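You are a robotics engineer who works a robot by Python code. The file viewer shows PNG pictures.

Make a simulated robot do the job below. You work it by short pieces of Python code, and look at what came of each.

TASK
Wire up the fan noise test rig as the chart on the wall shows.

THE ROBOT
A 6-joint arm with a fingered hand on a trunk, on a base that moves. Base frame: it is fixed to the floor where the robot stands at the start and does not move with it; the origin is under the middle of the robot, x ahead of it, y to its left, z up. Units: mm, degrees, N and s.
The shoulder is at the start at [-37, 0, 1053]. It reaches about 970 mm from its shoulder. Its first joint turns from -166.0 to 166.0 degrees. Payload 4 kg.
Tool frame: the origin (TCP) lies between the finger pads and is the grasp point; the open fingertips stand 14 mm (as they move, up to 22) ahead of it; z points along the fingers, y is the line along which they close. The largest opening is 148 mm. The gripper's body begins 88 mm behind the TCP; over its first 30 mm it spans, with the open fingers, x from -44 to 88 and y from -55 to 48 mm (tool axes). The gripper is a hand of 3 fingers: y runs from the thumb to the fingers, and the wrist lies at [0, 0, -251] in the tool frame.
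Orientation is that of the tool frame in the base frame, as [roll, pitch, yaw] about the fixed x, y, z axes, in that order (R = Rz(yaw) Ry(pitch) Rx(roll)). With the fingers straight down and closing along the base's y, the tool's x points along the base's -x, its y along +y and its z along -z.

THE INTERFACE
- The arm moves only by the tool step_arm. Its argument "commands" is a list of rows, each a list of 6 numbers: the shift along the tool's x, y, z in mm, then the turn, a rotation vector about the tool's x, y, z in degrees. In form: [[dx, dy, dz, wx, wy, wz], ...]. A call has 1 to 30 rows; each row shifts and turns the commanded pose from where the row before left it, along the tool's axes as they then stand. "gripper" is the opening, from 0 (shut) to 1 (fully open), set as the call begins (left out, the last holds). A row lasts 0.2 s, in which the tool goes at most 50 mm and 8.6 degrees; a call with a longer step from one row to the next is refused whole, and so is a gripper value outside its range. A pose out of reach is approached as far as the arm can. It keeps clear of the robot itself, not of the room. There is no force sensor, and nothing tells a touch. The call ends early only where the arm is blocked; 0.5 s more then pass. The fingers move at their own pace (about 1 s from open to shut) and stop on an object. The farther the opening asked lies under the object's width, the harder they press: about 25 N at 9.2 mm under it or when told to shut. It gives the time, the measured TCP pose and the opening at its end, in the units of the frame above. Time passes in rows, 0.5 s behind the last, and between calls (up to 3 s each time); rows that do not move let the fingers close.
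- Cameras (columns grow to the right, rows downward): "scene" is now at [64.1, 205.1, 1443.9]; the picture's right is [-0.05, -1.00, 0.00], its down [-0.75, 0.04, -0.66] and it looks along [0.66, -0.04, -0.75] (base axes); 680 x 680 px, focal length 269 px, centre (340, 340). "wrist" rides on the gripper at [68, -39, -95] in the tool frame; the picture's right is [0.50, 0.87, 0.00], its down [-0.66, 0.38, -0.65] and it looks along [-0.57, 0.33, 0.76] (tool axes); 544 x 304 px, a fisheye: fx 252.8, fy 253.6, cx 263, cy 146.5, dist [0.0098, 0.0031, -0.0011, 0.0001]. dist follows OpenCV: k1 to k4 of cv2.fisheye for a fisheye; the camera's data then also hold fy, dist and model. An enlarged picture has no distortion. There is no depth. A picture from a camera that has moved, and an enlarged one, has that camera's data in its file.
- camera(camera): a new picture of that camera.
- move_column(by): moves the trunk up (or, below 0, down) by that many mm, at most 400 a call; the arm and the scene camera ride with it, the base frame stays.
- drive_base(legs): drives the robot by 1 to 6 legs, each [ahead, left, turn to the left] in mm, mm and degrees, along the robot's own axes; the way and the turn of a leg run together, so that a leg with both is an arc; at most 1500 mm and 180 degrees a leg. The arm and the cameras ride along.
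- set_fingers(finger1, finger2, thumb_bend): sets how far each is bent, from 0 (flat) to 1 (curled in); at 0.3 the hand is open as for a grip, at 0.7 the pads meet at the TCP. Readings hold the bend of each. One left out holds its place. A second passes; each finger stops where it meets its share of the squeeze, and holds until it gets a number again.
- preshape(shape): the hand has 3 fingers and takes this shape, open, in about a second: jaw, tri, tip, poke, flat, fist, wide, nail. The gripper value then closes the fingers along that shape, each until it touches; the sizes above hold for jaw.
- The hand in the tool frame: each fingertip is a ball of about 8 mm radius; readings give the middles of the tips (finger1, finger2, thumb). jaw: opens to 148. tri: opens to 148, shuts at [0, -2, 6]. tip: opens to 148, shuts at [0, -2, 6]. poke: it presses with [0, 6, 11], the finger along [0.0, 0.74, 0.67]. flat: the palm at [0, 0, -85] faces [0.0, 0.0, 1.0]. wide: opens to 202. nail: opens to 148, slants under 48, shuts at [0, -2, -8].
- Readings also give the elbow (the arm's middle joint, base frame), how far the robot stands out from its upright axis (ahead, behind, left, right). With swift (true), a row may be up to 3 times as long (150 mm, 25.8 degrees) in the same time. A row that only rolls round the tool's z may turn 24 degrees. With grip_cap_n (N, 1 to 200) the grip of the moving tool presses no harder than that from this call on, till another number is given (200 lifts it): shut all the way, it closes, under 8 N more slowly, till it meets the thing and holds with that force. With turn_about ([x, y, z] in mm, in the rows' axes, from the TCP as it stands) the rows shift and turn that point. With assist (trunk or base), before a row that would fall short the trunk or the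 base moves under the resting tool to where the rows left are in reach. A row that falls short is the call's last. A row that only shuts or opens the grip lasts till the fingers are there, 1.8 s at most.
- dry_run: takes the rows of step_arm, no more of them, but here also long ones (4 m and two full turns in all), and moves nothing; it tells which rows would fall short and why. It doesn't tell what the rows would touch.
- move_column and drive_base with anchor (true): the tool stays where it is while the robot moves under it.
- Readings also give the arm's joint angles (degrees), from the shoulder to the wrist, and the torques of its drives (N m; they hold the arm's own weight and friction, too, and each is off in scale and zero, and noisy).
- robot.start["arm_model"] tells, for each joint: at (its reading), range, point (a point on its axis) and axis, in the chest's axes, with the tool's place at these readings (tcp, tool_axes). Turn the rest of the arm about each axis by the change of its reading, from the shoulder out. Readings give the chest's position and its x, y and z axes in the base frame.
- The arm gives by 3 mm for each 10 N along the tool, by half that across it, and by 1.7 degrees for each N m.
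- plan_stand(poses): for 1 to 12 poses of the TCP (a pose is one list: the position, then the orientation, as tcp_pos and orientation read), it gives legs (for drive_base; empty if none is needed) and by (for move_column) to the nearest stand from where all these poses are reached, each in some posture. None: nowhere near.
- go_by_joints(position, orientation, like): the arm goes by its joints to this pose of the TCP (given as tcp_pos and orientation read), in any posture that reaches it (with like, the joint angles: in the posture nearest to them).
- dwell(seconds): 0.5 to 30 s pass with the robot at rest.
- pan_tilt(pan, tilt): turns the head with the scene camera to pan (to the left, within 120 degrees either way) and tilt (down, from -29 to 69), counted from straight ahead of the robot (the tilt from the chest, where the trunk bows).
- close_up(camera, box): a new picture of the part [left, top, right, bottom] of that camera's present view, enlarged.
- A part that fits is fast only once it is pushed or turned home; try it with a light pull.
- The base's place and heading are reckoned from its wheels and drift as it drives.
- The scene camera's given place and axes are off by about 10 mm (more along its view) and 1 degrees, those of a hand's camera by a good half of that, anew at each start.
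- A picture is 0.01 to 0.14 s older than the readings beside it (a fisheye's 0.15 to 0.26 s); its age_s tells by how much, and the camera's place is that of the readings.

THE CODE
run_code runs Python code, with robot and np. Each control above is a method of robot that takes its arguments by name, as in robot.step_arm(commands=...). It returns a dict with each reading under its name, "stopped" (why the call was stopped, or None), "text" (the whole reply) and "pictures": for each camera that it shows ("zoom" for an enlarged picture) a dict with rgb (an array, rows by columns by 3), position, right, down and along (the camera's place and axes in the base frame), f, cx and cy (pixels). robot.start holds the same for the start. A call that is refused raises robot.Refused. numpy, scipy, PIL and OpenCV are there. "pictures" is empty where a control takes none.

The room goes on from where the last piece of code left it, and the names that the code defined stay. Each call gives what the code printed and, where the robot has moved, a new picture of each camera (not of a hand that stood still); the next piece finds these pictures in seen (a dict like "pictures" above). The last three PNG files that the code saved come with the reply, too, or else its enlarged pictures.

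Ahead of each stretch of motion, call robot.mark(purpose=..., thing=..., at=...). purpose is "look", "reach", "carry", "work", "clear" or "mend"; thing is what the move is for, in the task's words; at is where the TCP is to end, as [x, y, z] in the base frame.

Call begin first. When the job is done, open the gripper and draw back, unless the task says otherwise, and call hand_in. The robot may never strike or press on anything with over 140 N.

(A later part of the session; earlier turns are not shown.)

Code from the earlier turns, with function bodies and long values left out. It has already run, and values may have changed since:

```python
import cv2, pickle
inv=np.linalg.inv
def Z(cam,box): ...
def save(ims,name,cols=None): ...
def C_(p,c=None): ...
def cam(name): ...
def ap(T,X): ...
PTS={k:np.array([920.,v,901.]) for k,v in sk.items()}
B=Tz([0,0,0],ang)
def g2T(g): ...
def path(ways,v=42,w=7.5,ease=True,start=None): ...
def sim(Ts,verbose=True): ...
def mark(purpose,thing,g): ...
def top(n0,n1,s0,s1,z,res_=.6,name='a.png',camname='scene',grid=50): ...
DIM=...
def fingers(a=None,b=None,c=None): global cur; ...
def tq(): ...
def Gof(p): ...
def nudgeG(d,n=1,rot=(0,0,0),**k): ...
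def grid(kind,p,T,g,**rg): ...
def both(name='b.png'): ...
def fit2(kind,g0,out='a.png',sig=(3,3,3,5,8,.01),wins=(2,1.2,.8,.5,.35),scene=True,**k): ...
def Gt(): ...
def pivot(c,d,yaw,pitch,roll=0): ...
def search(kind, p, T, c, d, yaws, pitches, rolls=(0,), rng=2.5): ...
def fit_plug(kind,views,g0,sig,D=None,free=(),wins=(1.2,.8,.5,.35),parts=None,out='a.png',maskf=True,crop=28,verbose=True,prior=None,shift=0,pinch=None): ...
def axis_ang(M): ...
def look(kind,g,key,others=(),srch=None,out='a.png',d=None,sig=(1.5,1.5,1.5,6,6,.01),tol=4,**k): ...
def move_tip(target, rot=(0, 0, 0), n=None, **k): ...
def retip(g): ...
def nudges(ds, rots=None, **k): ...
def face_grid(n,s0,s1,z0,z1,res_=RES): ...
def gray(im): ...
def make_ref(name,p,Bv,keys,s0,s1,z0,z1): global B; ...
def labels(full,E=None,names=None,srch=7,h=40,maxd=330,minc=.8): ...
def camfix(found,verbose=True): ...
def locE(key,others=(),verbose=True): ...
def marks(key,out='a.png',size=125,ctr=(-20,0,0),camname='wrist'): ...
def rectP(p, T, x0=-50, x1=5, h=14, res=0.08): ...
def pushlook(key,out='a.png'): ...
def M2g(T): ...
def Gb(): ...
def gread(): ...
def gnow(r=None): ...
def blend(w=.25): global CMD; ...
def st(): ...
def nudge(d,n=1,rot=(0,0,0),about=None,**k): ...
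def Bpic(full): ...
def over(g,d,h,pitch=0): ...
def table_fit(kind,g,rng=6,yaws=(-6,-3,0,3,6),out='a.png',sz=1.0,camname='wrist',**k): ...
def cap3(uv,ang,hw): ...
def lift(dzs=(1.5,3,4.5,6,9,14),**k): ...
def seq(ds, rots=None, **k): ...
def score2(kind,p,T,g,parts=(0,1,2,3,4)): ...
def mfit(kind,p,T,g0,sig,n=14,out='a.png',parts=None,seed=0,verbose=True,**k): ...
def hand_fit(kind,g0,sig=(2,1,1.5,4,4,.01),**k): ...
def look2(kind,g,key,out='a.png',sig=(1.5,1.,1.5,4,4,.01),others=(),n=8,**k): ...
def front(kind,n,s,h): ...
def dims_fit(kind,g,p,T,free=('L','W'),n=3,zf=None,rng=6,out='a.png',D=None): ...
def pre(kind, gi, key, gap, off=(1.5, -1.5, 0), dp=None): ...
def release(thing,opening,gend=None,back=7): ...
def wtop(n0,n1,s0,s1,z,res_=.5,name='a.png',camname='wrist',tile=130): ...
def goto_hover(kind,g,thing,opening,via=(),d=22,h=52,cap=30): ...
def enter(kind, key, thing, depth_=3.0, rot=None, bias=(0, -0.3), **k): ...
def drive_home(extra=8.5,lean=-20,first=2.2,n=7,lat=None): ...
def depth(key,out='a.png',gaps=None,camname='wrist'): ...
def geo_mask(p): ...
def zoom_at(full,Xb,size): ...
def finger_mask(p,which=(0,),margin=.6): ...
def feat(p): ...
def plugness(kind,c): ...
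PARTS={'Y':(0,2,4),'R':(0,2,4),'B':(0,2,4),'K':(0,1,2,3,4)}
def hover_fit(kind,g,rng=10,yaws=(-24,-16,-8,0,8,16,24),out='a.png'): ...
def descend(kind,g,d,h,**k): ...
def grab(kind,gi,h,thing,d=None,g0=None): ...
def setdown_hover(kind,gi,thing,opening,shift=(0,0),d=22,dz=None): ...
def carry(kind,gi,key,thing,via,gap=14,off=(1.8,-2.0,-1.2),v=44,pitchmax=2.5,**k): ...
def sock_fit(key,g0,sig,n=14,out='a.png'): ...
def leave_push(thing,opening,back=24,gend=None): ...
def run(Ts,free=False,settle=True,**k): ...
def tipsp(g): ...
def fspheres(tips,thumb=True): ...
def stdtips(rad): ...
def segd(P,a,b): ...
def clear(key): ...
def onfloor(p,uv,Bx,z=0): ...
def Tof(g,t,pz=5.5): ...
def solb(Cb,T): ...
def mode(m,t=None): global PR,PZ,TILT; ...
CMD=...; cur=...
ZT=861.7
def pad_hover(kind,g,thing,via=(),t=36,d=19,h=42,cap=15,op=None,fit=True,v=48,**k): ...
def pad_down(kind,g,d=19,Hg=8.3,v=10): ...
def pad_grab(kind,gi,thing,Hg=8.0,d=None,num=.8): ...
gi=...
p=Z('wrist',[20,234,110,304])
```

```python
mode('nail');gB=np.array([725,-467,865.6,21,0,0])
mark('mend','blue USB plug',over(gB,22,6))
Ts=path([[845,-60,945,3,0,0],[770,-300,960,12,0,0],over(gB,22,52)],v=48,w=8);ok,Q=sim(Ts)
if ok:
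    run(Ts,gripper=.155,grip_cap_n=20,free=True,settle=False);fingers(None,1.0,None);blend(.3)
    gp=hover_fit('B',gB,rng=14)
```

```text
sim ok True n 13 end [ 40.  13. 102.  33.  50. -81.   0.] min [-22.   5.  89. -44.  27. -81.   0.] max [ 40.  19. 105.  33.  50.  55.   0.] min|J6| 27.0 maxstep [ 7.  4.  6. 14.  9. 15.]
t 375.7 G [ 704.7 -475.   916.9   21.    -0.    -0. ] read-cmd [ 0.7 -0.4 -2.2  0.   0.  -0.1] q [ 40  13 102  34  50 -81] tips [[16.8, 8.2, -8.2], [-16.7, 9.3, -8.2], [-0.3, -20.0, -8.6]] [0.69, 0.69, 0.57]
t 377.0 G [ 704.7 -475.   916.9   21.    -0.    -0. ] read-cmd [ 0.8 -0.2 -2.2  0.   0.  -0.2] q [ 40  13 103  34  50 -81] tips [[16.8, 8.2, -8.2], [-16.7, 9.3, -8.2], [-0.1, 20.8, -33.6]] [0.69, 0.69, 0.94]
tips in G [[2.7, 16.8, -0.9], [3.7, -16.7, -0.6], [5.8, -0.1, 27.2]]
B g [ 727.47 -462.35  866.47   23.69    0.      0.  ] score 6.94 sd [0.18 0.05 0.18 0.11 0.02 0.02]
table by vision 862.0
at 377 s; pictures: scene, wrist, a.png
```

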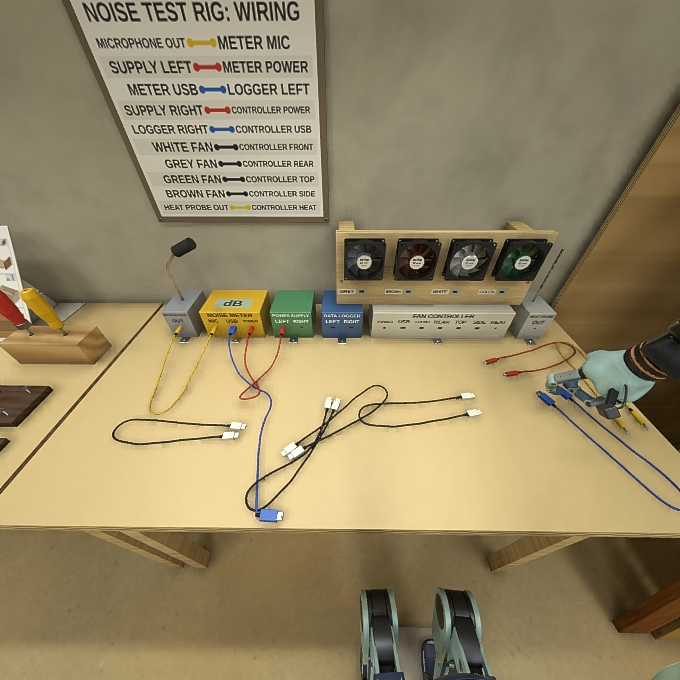

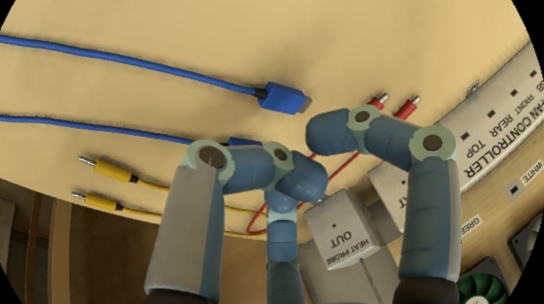

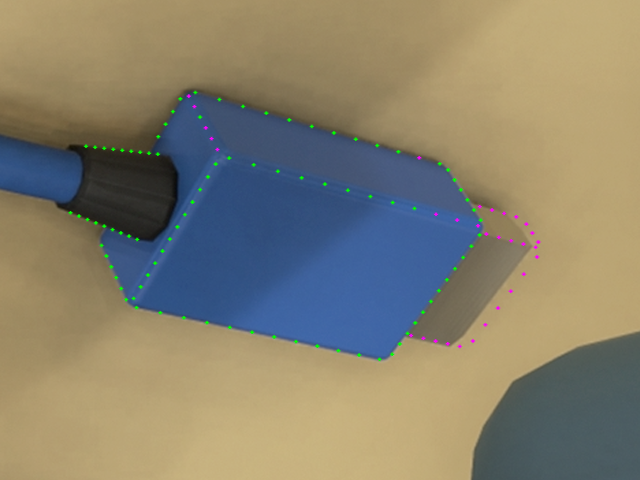

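```python
gi=descend('B',gp,22,6.2);print(ap(inv(Gt()),np.array(cur['fingertips'])).round(1).tolist())
```

```text
t 378.9 G [ 707.3 -471.2  872.7   23.7    0.     0. ] read-cmd [-0.8  0.1  2.7 -0.1 -0.1 -0.2] q [ 39  17 105  37  45 -87] tips [[16.8, 8.2, -8.2], [-16.6, 10.2, -9.6], [-0.1, 27.9, -39.0]] [0.69, 0.7, 1.0]
tq [  1.13 -13.97  -4.63   0.11   0.33   0.06]
B g [22.45 -0.94 -9.06  0.02  0.    0.  ] score 5.3 sd [0.23 0.22 0.19 0.2  0.02 0.02]
[[2.7, 16.8, -0.9], [4.1, -16.6, 1.1], [10.7, -0.1, 34.7]]
at 379 s; pictures: scene, wrist, a.png
```

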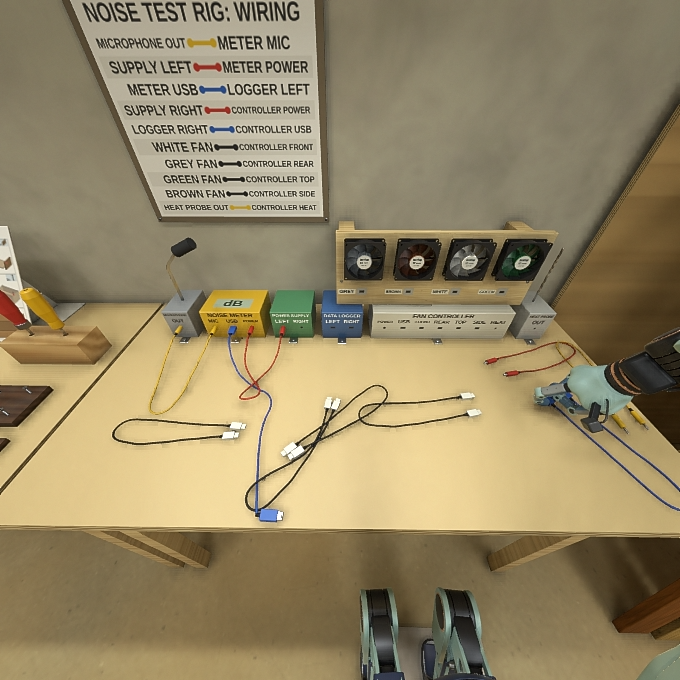

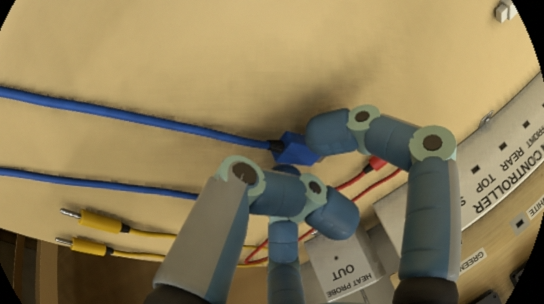

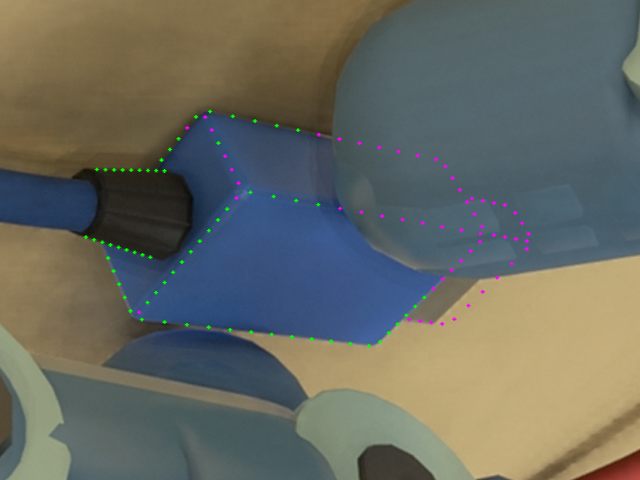

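```python
nudgeG([0,-1.8,0]);tq()
gi=hand_fit('B',[22,0.5,-6.5,0,0,0],sig=(1.5,1.5,2,2.5,.01,.01),n=6,parts=PARTS['B']);print(ap(inv(Gt()),np.array(cur['fingertips'])).round(1).tolist())
```

```text
t 380.0 G [ 708.  -472.8  872.7   23.7    0.     0. ] read-cmd [-0.7 -0.3  2.1 -0.1  0.1 -0.1] q [ 39  17 104  36  46 -87] tips [[16.8, 8.2, -8.2], [-16.8, 9.9, -7.8], [-0.2, 27.3, -39.8]] [0.69, 0.69, 1.0]
tq [  1.92 -16.31  -6.53   0.3    0.     0.07]
B g [21.57  0.19 -7.64 -0.15  0.    0.  ] score 5.21 sd [0.24 0.23 0.19 0.21 0.02 0.02]
[[2.7, 16.8, -0.9], [4.4, -16.8, -0.7], [9.8, -0.2, 35.3]]
at 380 s; pictures: scene, wrist, a.png
```

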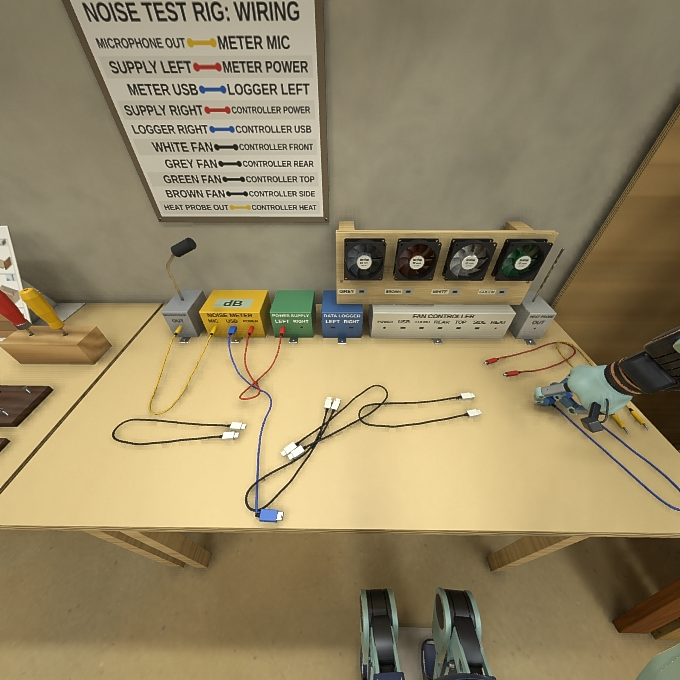

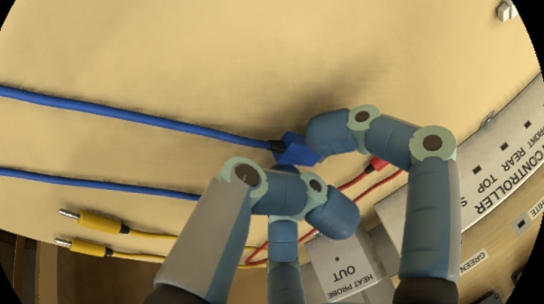

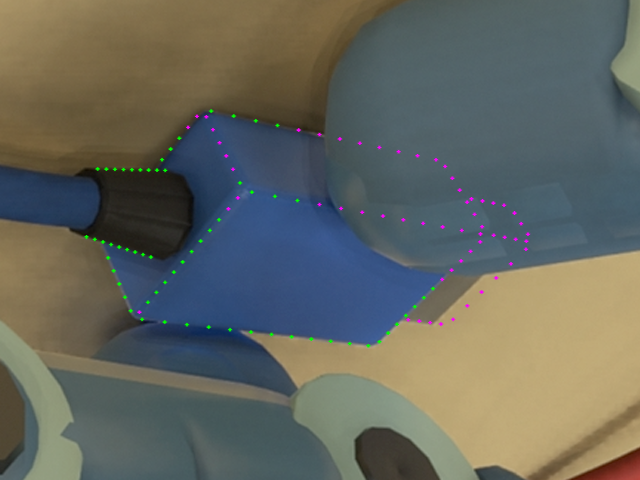

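```python
nudgeG([0,0,-1.3]);tq()
gi=hand_fit('B',[22,0,-6.2,0,0,0],sig=(1.5,1.5,2,2.5,.01,.01),n=6,parts=PARTS['B']);print(ap(inv(Gt()),np.array(cur['fingertips'])).round(1).tolist())
```

```text
t 380.9 G [ 708.  -472.8  871.4   23.7    0.     0. ] read-cmd [-0.2  0.4  1.7 -0.1  0.1 -0.1] q [ 39  17 104  36  45 -87] tips [[16.8, 8.2, -8.2], [-16.8, 9.9, -7.8], [-0.2, 27.3, -39.8]] [0.69, 0.69, 1.0]
tq [  1.74 -16.46  -6.4    0.29   0.01   0.06]
B g [21.73  0.27 -6.34 -0.14  0.    0.  ] score 4.83 sd [0.25 0.23 0.19 0.21 0.02 0.02]
[[2.7, 16.8, -0.9], [4.4, -16.8, -0.7], [9.8, -0.2, 35.3]]
at 381 s; pictures: scene, wrist, a.png
```

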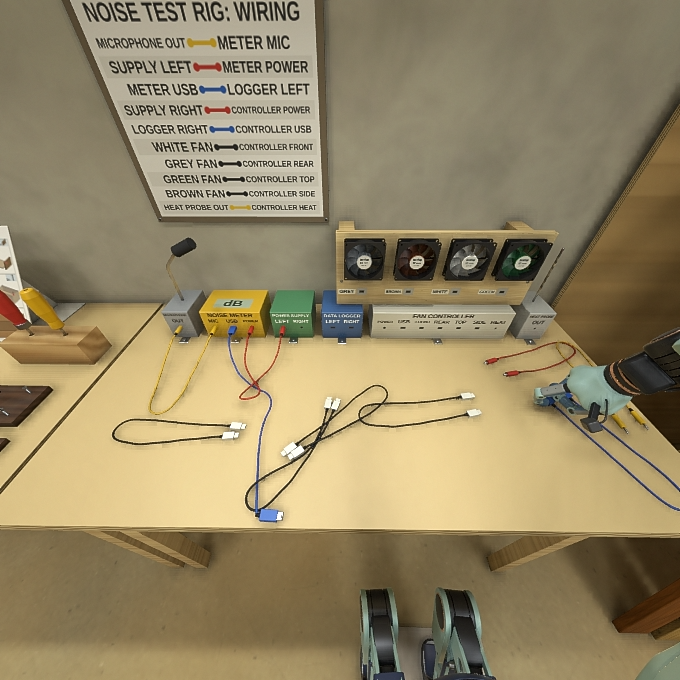

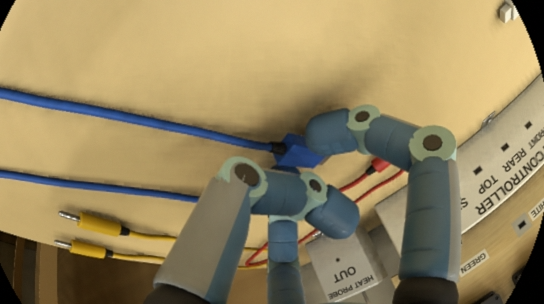

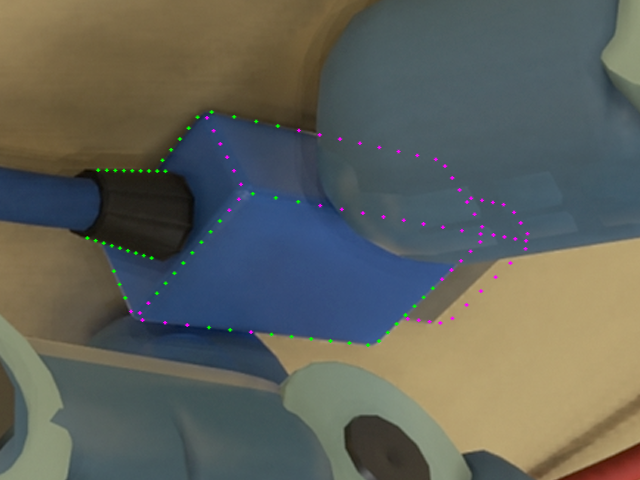

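```python
def nail_grab(kind,thing,d=22,z=-5.8):
    fingers(.97,None,.97);tq()
    mark('carry',thing,gnow()+[0,0,16,0,0,0]);lift((3,7,12,16))
    g=hand_fit(kind,[d-4.5,0,z,0,0,0],sig=(2,2,2,8,5,6 if kind in'BK' else .01),parts=PARTS[kind],n=14);print('tips in plug',tipsp(g));return g
gi=nail_grab('B','blue USB plug')
```

```text
t 381.9 G [ 708.  -472.8  871.4   23.7    0.     0. ] read-cmd [-0.2  0.4  1.7 -0.1  0.1 -0.1] q [ 39  17 104  36  45 -87] tips [[14.6, 4.6, -10.8], [-15.0, 6.3, -9.6], [-0.2, 27.3, -39.8]] [0.72, 0.72, 1.0]
tips in G [[-1.6, 14.6, 0.3], [0.4, -15.0, -0.3], [9.8, -0.2, 35.3]]
tq [  1.72 -16.51  -6.28   0.28   0.     0.05]
t 383.2 G [ 708.  -472.8  887.4   23.7    0.    -0. ] read-cmd [-1.5  0.8  0.8 -0.1  0.1 -0.1] q [ 40  16 104  35  47 -86] tips [[13.1, 5.7, -10.3], [-15.0, 6.3, -9.6], [0.5, 27.7, -41.9]] [0.72, 0.72, 1.0]
tq [  1.73 -15.65  -6.9    0.31   0.     0.05]
[[-0.4, 13.1, 0.2], [0.4, -15.0, -0.3], [9.5, 0.5, 37.4]]
B g [17.    0.99 -5.74  1.61  0.84  4.2 ] score 5.34 sd [0.42 0.37 0.35 0.33 0.33 0.85]
tips in plug [[-17.1, 13.0, 4.7], [-17.1, -15.1, 6.3]]
at 383 s; pictures: scene, wrist, a.png
```

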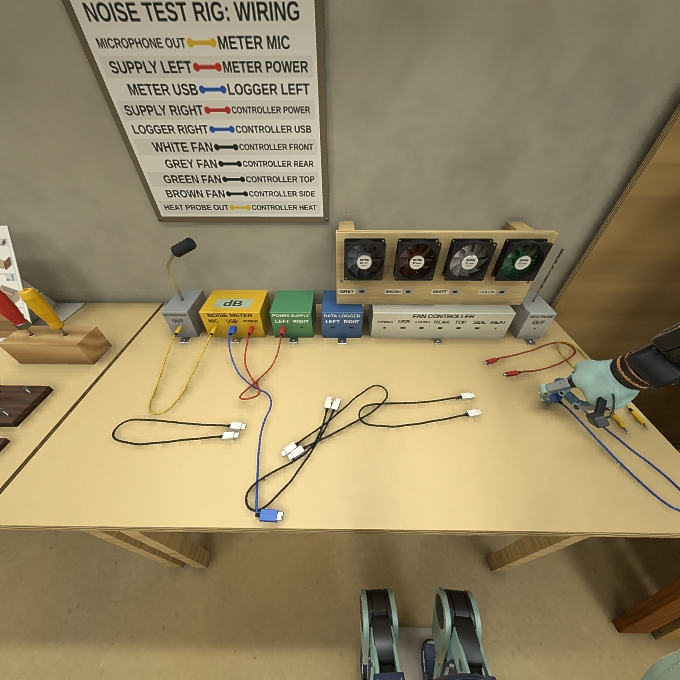

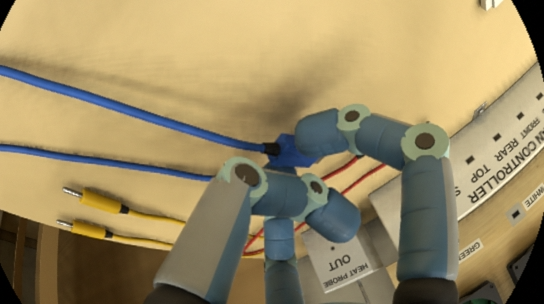

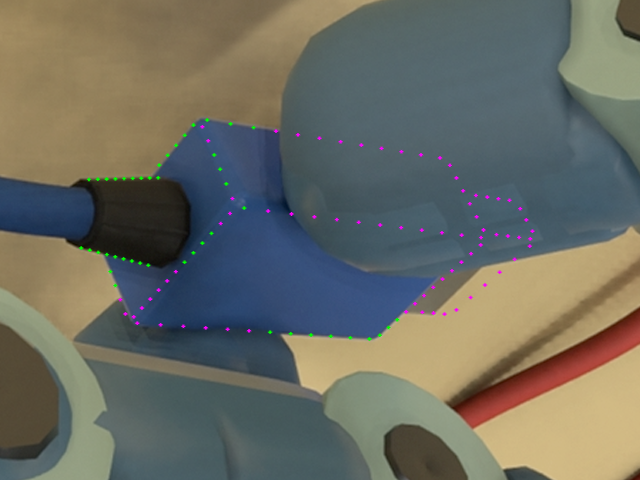

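```python
gi=carry('B',gi,'lR','blue USB plug',[[745,-425,940,30,0,0],[800,-280,1020,35,0,0],[820,-110,1020,20,0,0],[832,-48,965,5,0,0]],gap=10,off=(1.5,0,-.5),v=40);print(tipsp(gi))
```

```text
sim ok True n 17 end [-21.  27.  79. -21.  47.  33.   0.] min [-22.   7.  79. -22.  46. -86.   0.] max [ 40.  27. 103.  35.  61.  35.   0.] min|J6| 46.0 maxstep [ 6.  5.  5.  9.  3. 14.]
t 387.1 G [881.7 -37.5 907.9  -1.6  -0.9  -4.2] read-cmd [-1.  -1.3  0.1 -0.2  0.1 -0.1] q [-21  26  79 -21  47  33] tips [[13.1, 5.7, -10.3], [-15.0, 6.3, -9.6], [0.5, 27.7, -41.9]] [0.72, 0.71, 1.0]
tq [ -1.31 -20.86  -7.29  -0.23  -0.31   0.09]
camfix [] + 21 [ 2.35  1.16  0.21 -0.08  0.02 -0.23] sd [0.27 0.14 0.38] res [0.5 1.4] out 0
B g [17.02  0.13 -4.95  0.27 -3.27  3.8 ] score 5.31 sd [0.41 0.39 0.39 0.46 0.46 0.87]
tip-socket [-12.24  -2.81   2.18] plug ypr [-1.4 -4.2 -0.5] G [-37.4  -1.8   6.3] vis-cmd [ 0.9 -1.3  0.2] pinch in plug [-16.7  -0.6   5.9]
[[-17.0, 13.4, 5.2], [-16.4, -14.6, 6.6]]
at 387 s; pictures: scene, wrist, a.png
```

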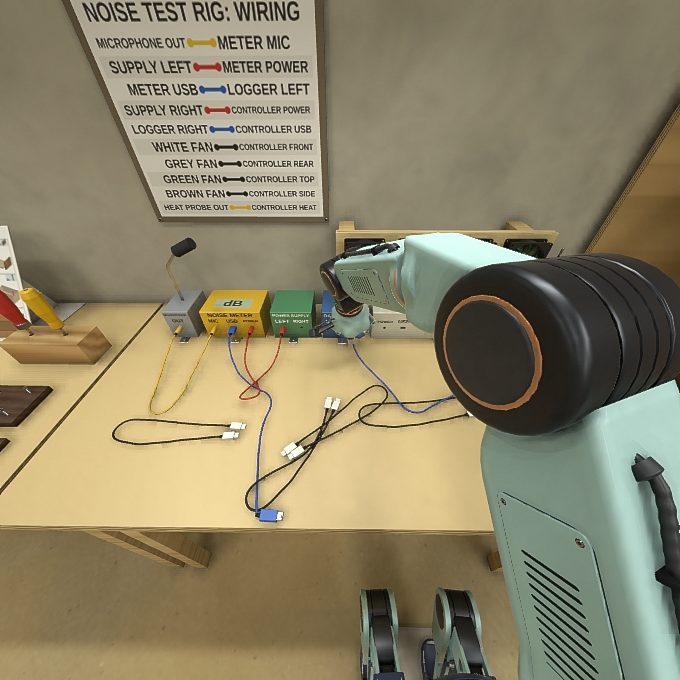

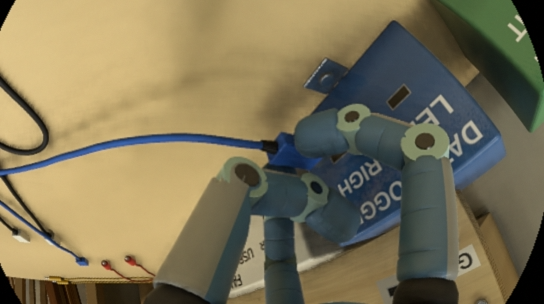

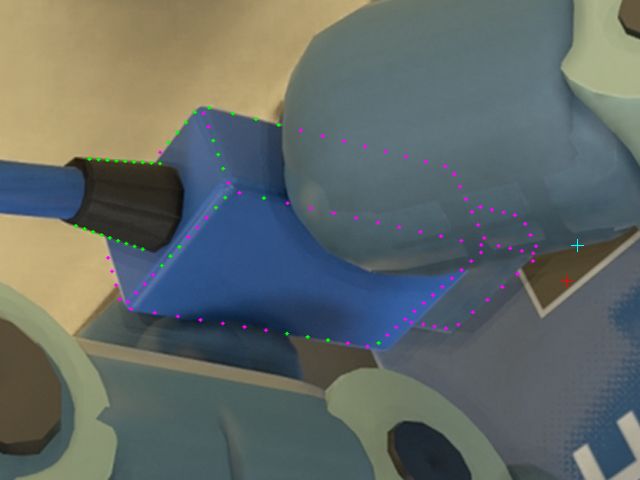

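```python
gi=enter('B','lR','blue USB plug',depth_=4.,bias=(0,.4));print(tipsp(gi))
```

```text
t 388.9 G [898.  -35.4 906.2  -0.2  -0.9  -3.7] read-cmd [ 0.1  0.8  0.9 -0.2  0.  -0. ] q [-21  29  74 -19  48  30] tips [[14.5, 3.8, -11.2], [-16.4, 4.0, -9.9], [0.5, 27.7, -41.9]] [0.73, 0.72, 1.0]
tq [ -0.95 -21.42  -8.86  -0.39  -1.03   0.05]
camfix [] + 6 [ 2.27  0.91  0.48 -0.07  0.05 -0.11] sd [0.45 0.3  0.42] res [0.8 0.9] out 0
B g [17.29 -0.55 -5.29  1.25 -8.67  4.68] score 2.75 sd [0.47 0.4  0.34 0.47 0.57 0.82]
tip-socket [4.71 1.28 2.57] plug ypr [ 1.4 -9.5  0.9] G [-20.6   2.1   6.2] vis-cmd [1.4 0.5 1.9] pinch in plug [-18.5   0.7   7.9]
[[-18.4, 16.1, 7.2], [-18.6, -14.8, 8.6]]
at 389 s; pictures: scene, wrist, a.png
```

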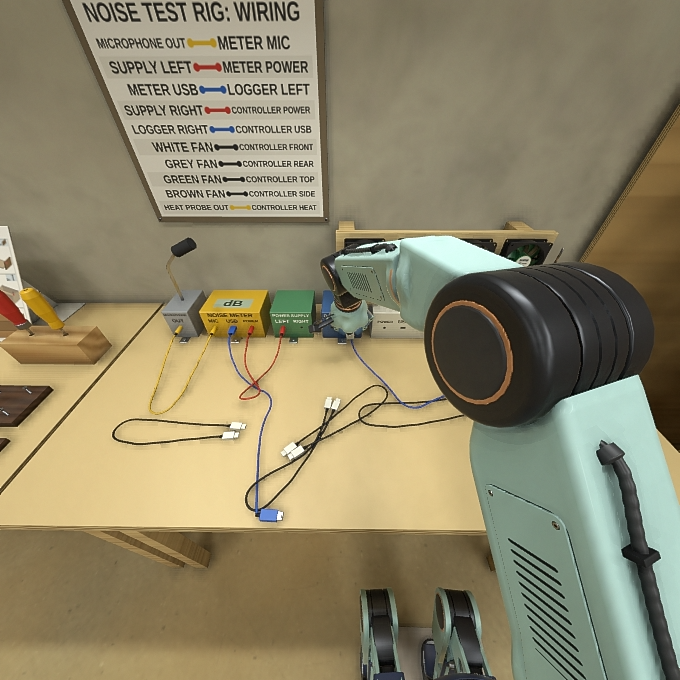

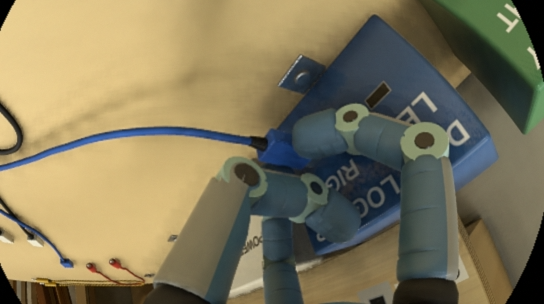

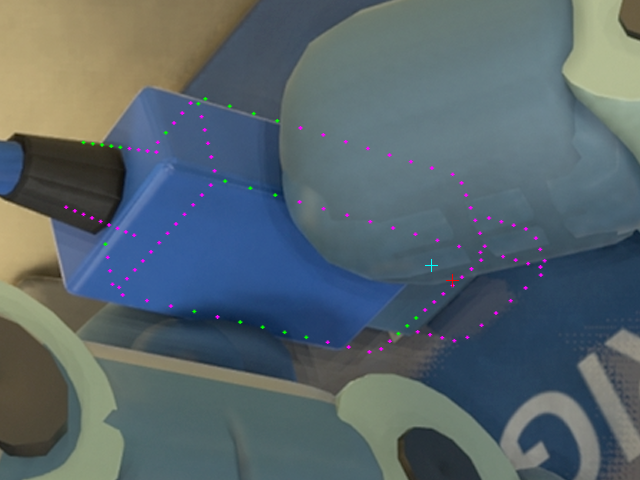

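```python
gi=look2('B',np.array([12,0,-4.5,1,-5,4.]),'lR',sig=(2,1.2,1.5,4,4,3),n=14,parts=(0,2,4));print(tipsp(gi))
```

```text
camfix [] + 6 [ 2.22  0.94  0.47 -0.06  0.03 -0.11] sd [0.44 0.29 0.42] res [0.7 0.7] out 0
B g [11.    0.99 -4.    2.21 -8.15  4.84] score 5.4 sd [0.31 0.29 0.25 0.33 0.34 0.69]
tip-socket [-1.46  3.19  3.49] plug ypr [ 2.3 -9.   1.1] G [-20.5   2.2   6.1] vis-cmd [1.5 0.6 1.8] pinch in plug [-12.6  -1.    5.7]
[[-12.2, 14.5, 5.0], [-12.9, -16.4, 6.5]]
at 389 s; pictures: a.png
```

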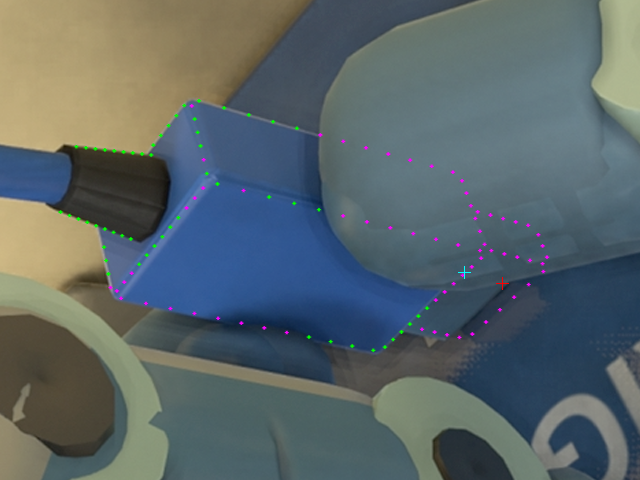

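```python
seq([[-3,-.8,-.8],[-.5,-1.9,-1.9]],[(0,0,-1),(0,0,-1)]);tq()
gi=look2('B',gi+[1.5,0,0,0,0,0],'lR',sig=(2,1.,1.2,3,3,2),n=10,parts=(0,2,4));print(tipsp(gi))
```

```text
t 390.2 G [894.5 -38.1 903.5  -2.2  -0.9  -3.7] read-cmd [ 1.3  0.8 -0.1  0.1 -0.2 -0. ] q [-21  29  75 -20  48  32] tips [[14.4, 5.3, -10.4], [-15.4, 5.0, -10.3], [0.5, 27.7, -41.9]] [0.73, 0.72, 1.0]
tq [ -1.31 -21.04  -7.87  -0.14  -0.24   0.08]
camfix [] + 12 [ 1.48  0.72  0.62 -0.01 -0.06 -0.12] sd [0.29 0.2  0.4 ] res [0.5 1. ] out 0
B g [12.49  0.51 -4.3   3.13 -9.87  5.63] score 5.52 sd [0.32 0.29 0.26 0.38 0.36 0.71]
tip-socket [-2.26 -1.18  0.46] plug ypr [  1.6 -10.8   1.8] G [-22.8  -1.1   3. ] vis-cmd [ 2.7 -0.1  1.4] pinch in plug [-12.5   0.4   6.6]
[[-11.6, 15.2, 5.1], [-13.4, -14.4, 8.1]]
at 390 s; pictures: scene, wrist, a.png
```

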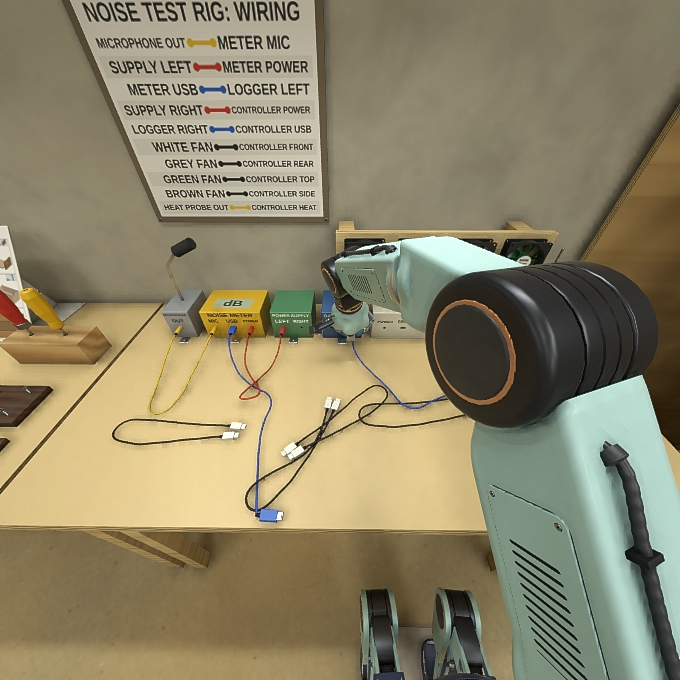

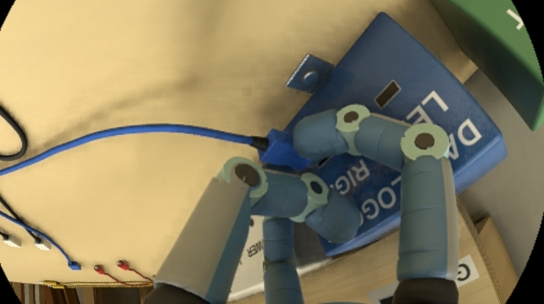

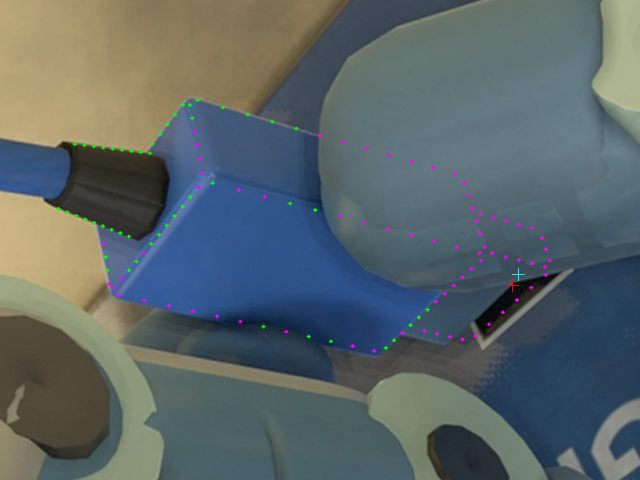

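```python
seq([[1.5,.9,-.2],[2,0,0],[2.2,0,1],[2.3,0,1.3]],[(0,0,0),(0,0,0),(0,-3,0),(0,-4,0)]);tq()
gi=look2('B',gi+[-3,0,-1,0,12,0],'lR',sig=(2.5,1.,1.5,3,5,2),n=14,parts=(0,2,4));print(tipsp(gi))
```

```text
t 391.5 G [902.5 -37.2 905.6  -2.2  -7.9  -3.4] read-cmd [-0.2  0.9  0.5 -0.  -0.2 -0. ] q [-21  27  81 -28  39  40] tips [[13.5, 2.8, -11.0], [-15.3, 4.1, -9.9], [0.5, 27.7, -41.9]] [0.73, 0.72, 1.0]
tq [ -0.33 -21.65  -9.21  -0.8   -1.3    0.09]
camfix [] + 12 [ 1.43 -0.05  0.91 -0.14  0.22 -0.08] sd [0.28 0.26 0.39] res [0.6 1.1] out 0
B g [ 8.5   1.26 -6.3   3.49  4.67  4.91] score 4.39 sd [0.44 0.38 0.36 0.39 0.32 0.61]
tip-socket [0.78 0.62 0.93] plug ypr [ 0.8 -2.9  0.9] G [-16.6   0.    5.7] vis-cmd [0.9 0.2 2. ] pinch in plug [-11.6  -1.1   5. ]
[[-11.5, 13.3, 4.1], [-11.7, -15.5, 6.0]]
at 392 s; pictures: scene, wrist, a.png
```

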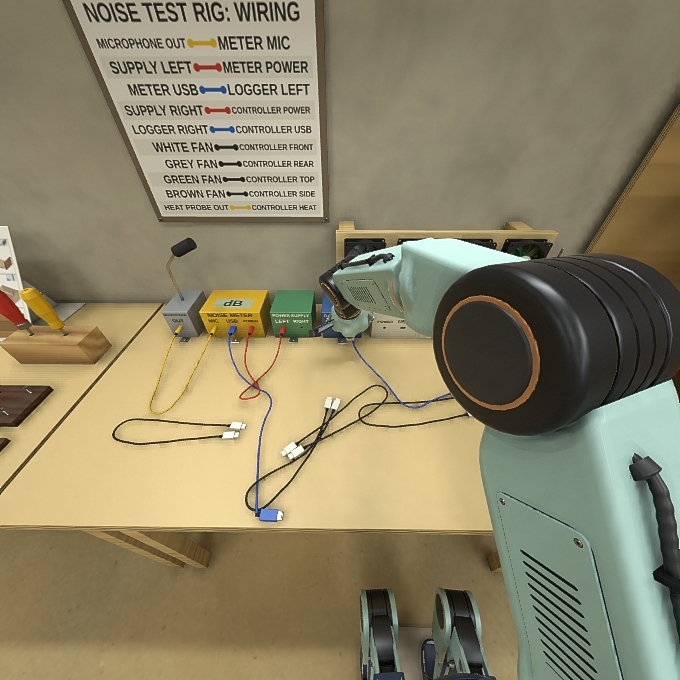

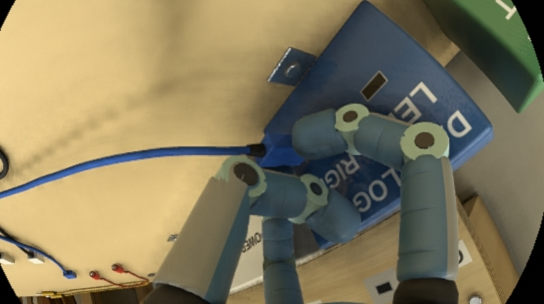

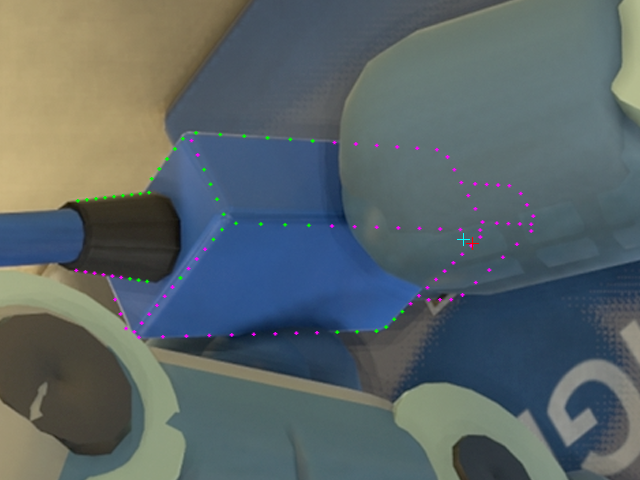

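```python
def hop(key,thing,opening,pre_=1.2,back=3.,t2=36.,op=.622,up=32,cap=30,dirv=(-4,0,14)):
    # last nudge, unload, open the nails while rising, then set the pad pinch above the parked plug
    mark('work',thing,gnow()+[-8,0,0,0,0,0])
    seq(([[pre_,0,0]] if pre_ else [])+[[-back,0,0]],settle=False);g=gnow();T1=g2T(g+[*dirv,0,0,0])
    mode('pad',t2);g1=M2g(inv(B)@T1@Gt());gh=np.r_[PTS[key]+[-32,0,up],0,0,0]
    run([CMD,T1]+path([gh],start=g1,v=16,w=7,ease=False)[1:],gripper=opening,grip_cap_n=cap,free=True,settle=False)
    fingers(op,1.0,op);blend(.3)
hop('lR','blue USB plug',.155,up=22)
gs=sock_fit('lR',[-7.5,0,-2,0,-14,0],(2,1.2,2,4,9,3),n=16)
```

```text
t 392.8 G [900.7 -37.2 905.6  -2.2  -7.9  -3.4] read-cmd [-0.4  0.9  2.1  0.2 -0.1  0.1] q [-22  26  81 -28  39  40] tips [[14.0, 4.5, -9.8], [-14.8, 5.1, -10.1], [0.5, 27.7, -41.9]] [0.72, 0.72, 1.0]
t 394.0 G [888.  -36.8 924.    0.    0.    0. ] read-cmd [-0.1  0.6  0.4  0.   0.1  0.1] q [-22  18  94 -36  27  48] tips [[18.0, 10.3, -9.3], [-19.0, 9.7, -8.7], [-0.3, -13.1, -12.3]] [0.69, 0.68, 0.59]
t 395.3 G [888.  -36.8 924.    0.    0.    0. ] read-cmd [-0.3  0.4  0.5 -0.1  0.1  0.1] q [-22  18  94 -36  27  48] tips [[17.8, 10.2, 4.8], [-18.1, 9.7, 4.7], [0.0, 28.1, -38.8]] [0.64, 0.63, 1.0]
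tips in G [[3.0, 17.8, 3.0], [2.5, -18.1, 2.8], [-8.2, 0.0, 48.8]]
camfix ['lR'] + 23 [ 1.67 -0.13 -0.14  0.06  0.08 -0.1 ] sd [0.28 0.23 0.33] res [0.2 1.5] out 0
B g [ -6.5    1.04  -3.23   3.08 -13.86   2.13] score 3.0 sd [0.75 0.34 0.39 0.62 0.71 0.89]
pin end [ 2.5  1.5 -1. ] tips [[-27.2, 18.9, 27.1], [-27.8, -17.0, 26.8]] in plug [[-11.8, 20.2, 33.4], [-14.4, -15.6, 35.1]]
at 395 s; pictures: scene, wrist, a.png
```

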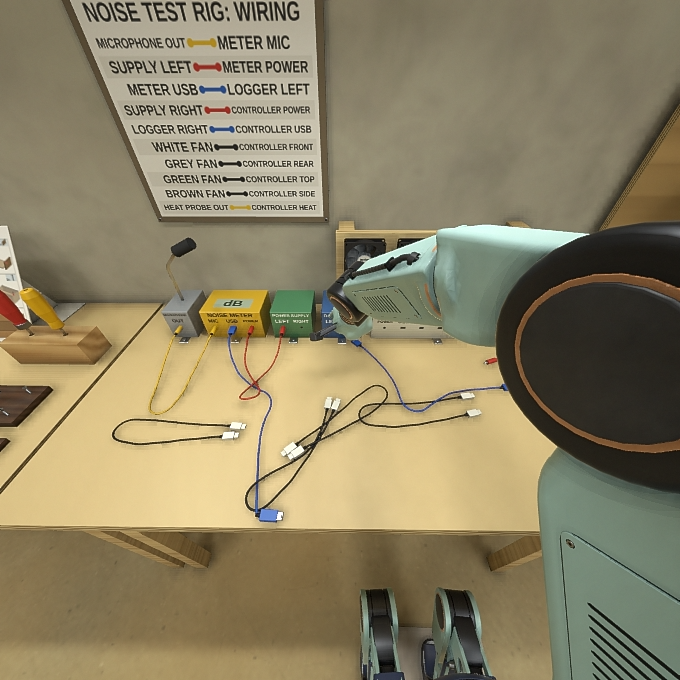

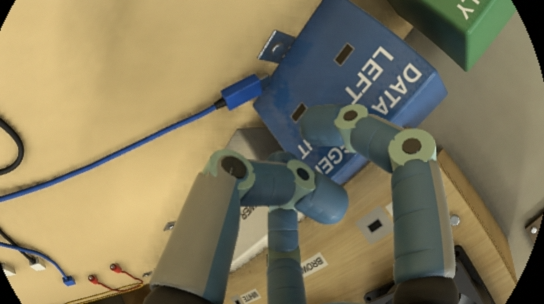

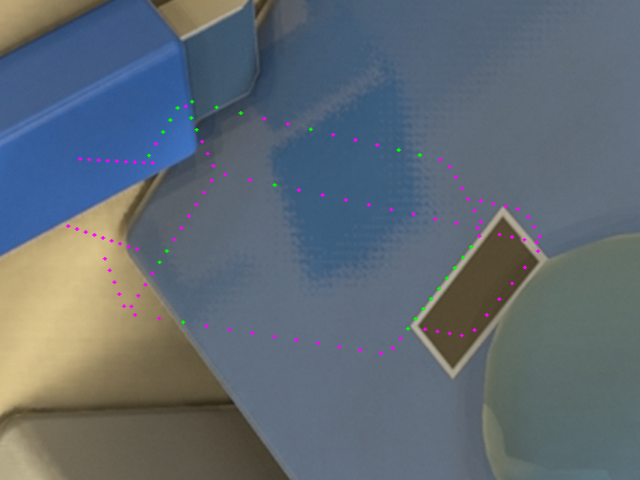

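```python
full=cam('wrist');T=Bpic(full);p=zoom_at(full,ap(T,[895,-40,868]),120)
fs_=cam('scene');p2=zoom_at(fs_,ap(B,[880,-50,868]),113)
save([cv2.resize(p['rgb'],(680,680)),p2['rgb']],'b.png')
wtop(800,930,-130,40,866,.25,'a.png')
```

```text
px->n=930-0.25*y, s=40-0.25*x
at 395 s; pictures: b.png, a.png
```

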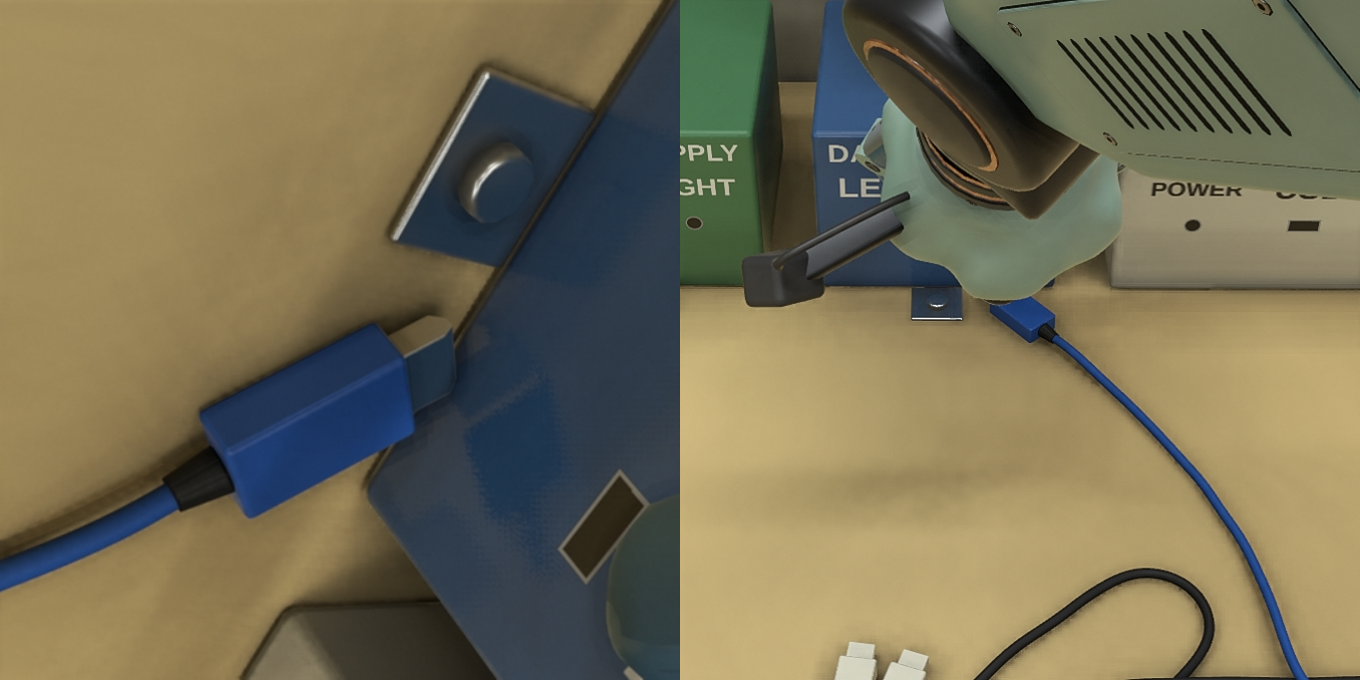

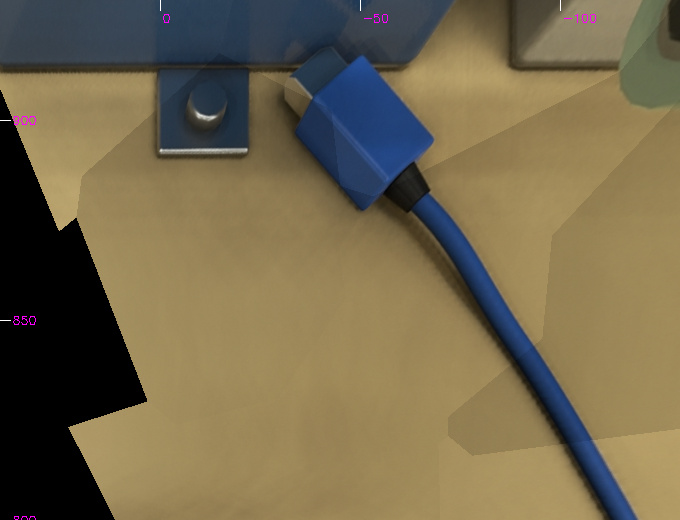

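```python
top(560,930,-520,-100,ZT+4,.4,'a.png')
p=Z('wrist',[30,245,120,304]);save([p['rgb']],'b.png')
```

```text
px->n=930-0.4*y, s=-100-0.4*x
at 395 s; pictures: a.png, b.png
```

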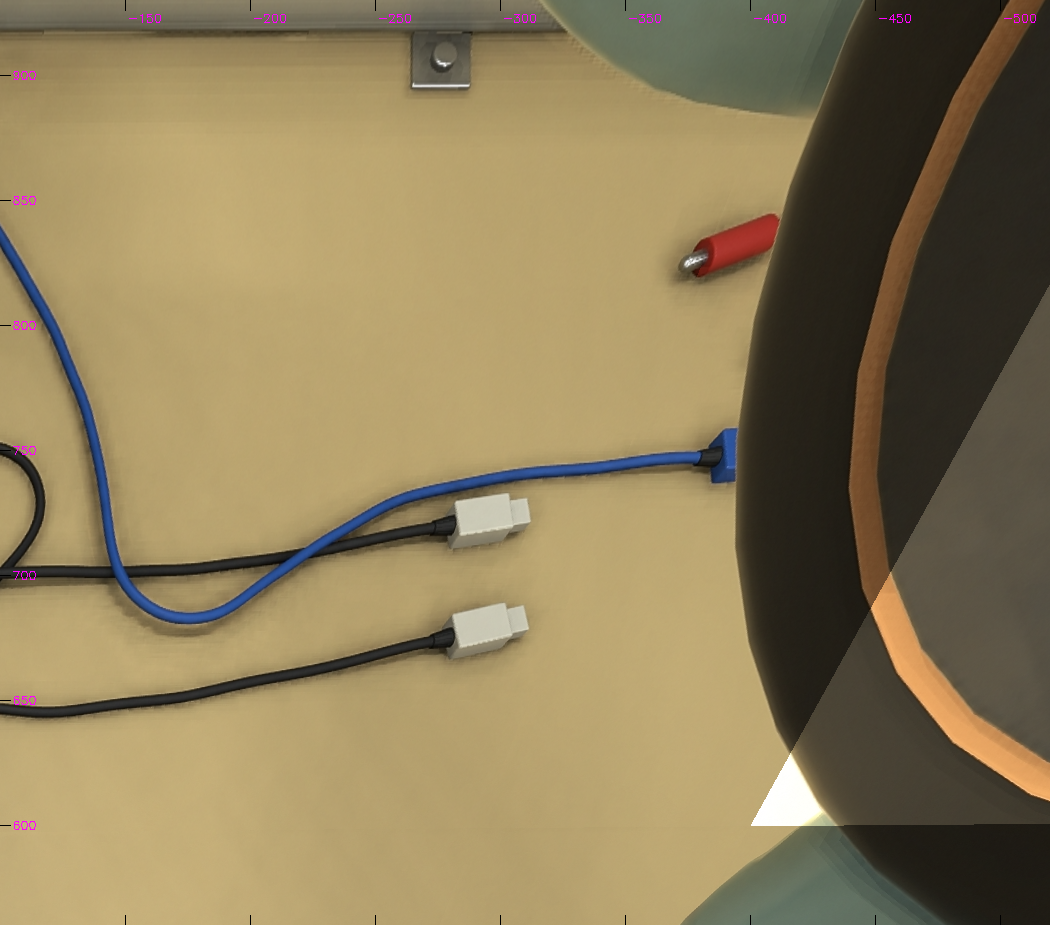

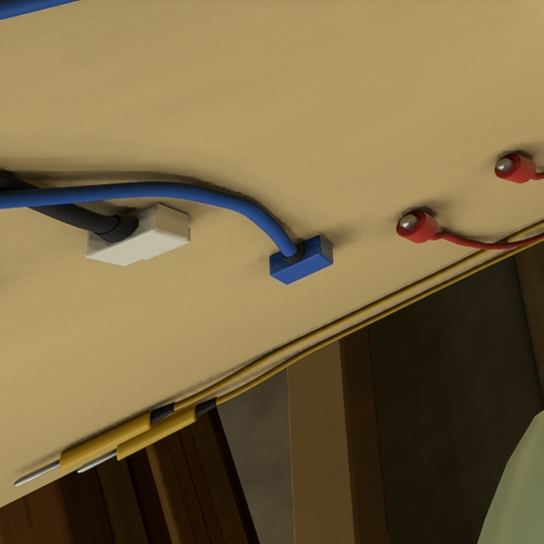

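```python
def nail_hover(kind,g,thing,opening,via=(),d=22,h=52,cap=30,t=20,v=48,**k):
    mode('nail',t);gh=over(g,d,h);Ts=path([*via,gh],v=v,w=8);ok,Q=sim(Ts)
    if not ok:return
    mark('reach',thing,over(g,d,5));run(Ts,gripper=opening,grip_cap_n=cap,free=True,settle=False);fingers(None,1.0,None);blend(.3)
    return hover_fit(kind,g,**k)
gB=np.array([748,-414,865.8,-90,0,0])
gp=nail_hover('B',gB,'blue USB plug',.168,via=[[845,-85,955,-15,-10,0],[780,-280,950,-60,0,0]],cap=23)
```

```text
sim ok True n 13 end [ 11.  15.  95. -21.  56.  91.   0.] min [-22.  10.  94. -36.  27.  48.   0.] max [ 11.  18.  97. -21.  56.  91.   0.] min|J6| 27.0 maxstep [4. 2. 1. 2. 6. 5.]
t 398.3 G [ 748.2 -392.   917.8  -90.1    0.     0.1] read-cmd [ 0.7  0.1 -0.1 -0.2  0.1  0.1] q [ 11  15  95 -21  56  91] tips [[17.3, 10.4, -8.2], [-17.9, 9.9, -8.0], [0.9, -20.1, -7.8]] [0.69, 0.69, 0.57]
t 399.6 G [ 748.2 -392.   917.8  -90.1    0.     0.1] read-cmd [ 0.4  0.3 -0.2  0.1 -0.   0. ] q [ 11  15  95 -21  56  91] tips [[17.3, 10.4, -8.2], [-17.9, 9.9, -8.0], [-0.9, 23.9, -36.4]] [0.69, 0.69, 0.95]
tips in G [[4.8, 17.3, -0.2], [4.3, -17.9, -0.5], [7.8, -0.9, 30.9]]
B g [ 750.43 -413.37  865.94  -84.92    0.      0.  ] score 6.89 sd [0.11 0.15 0.18 0.11 0.02 0.02]
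table by vision 861.5
at 400 s; pictures: scene, wrist, a.png
```

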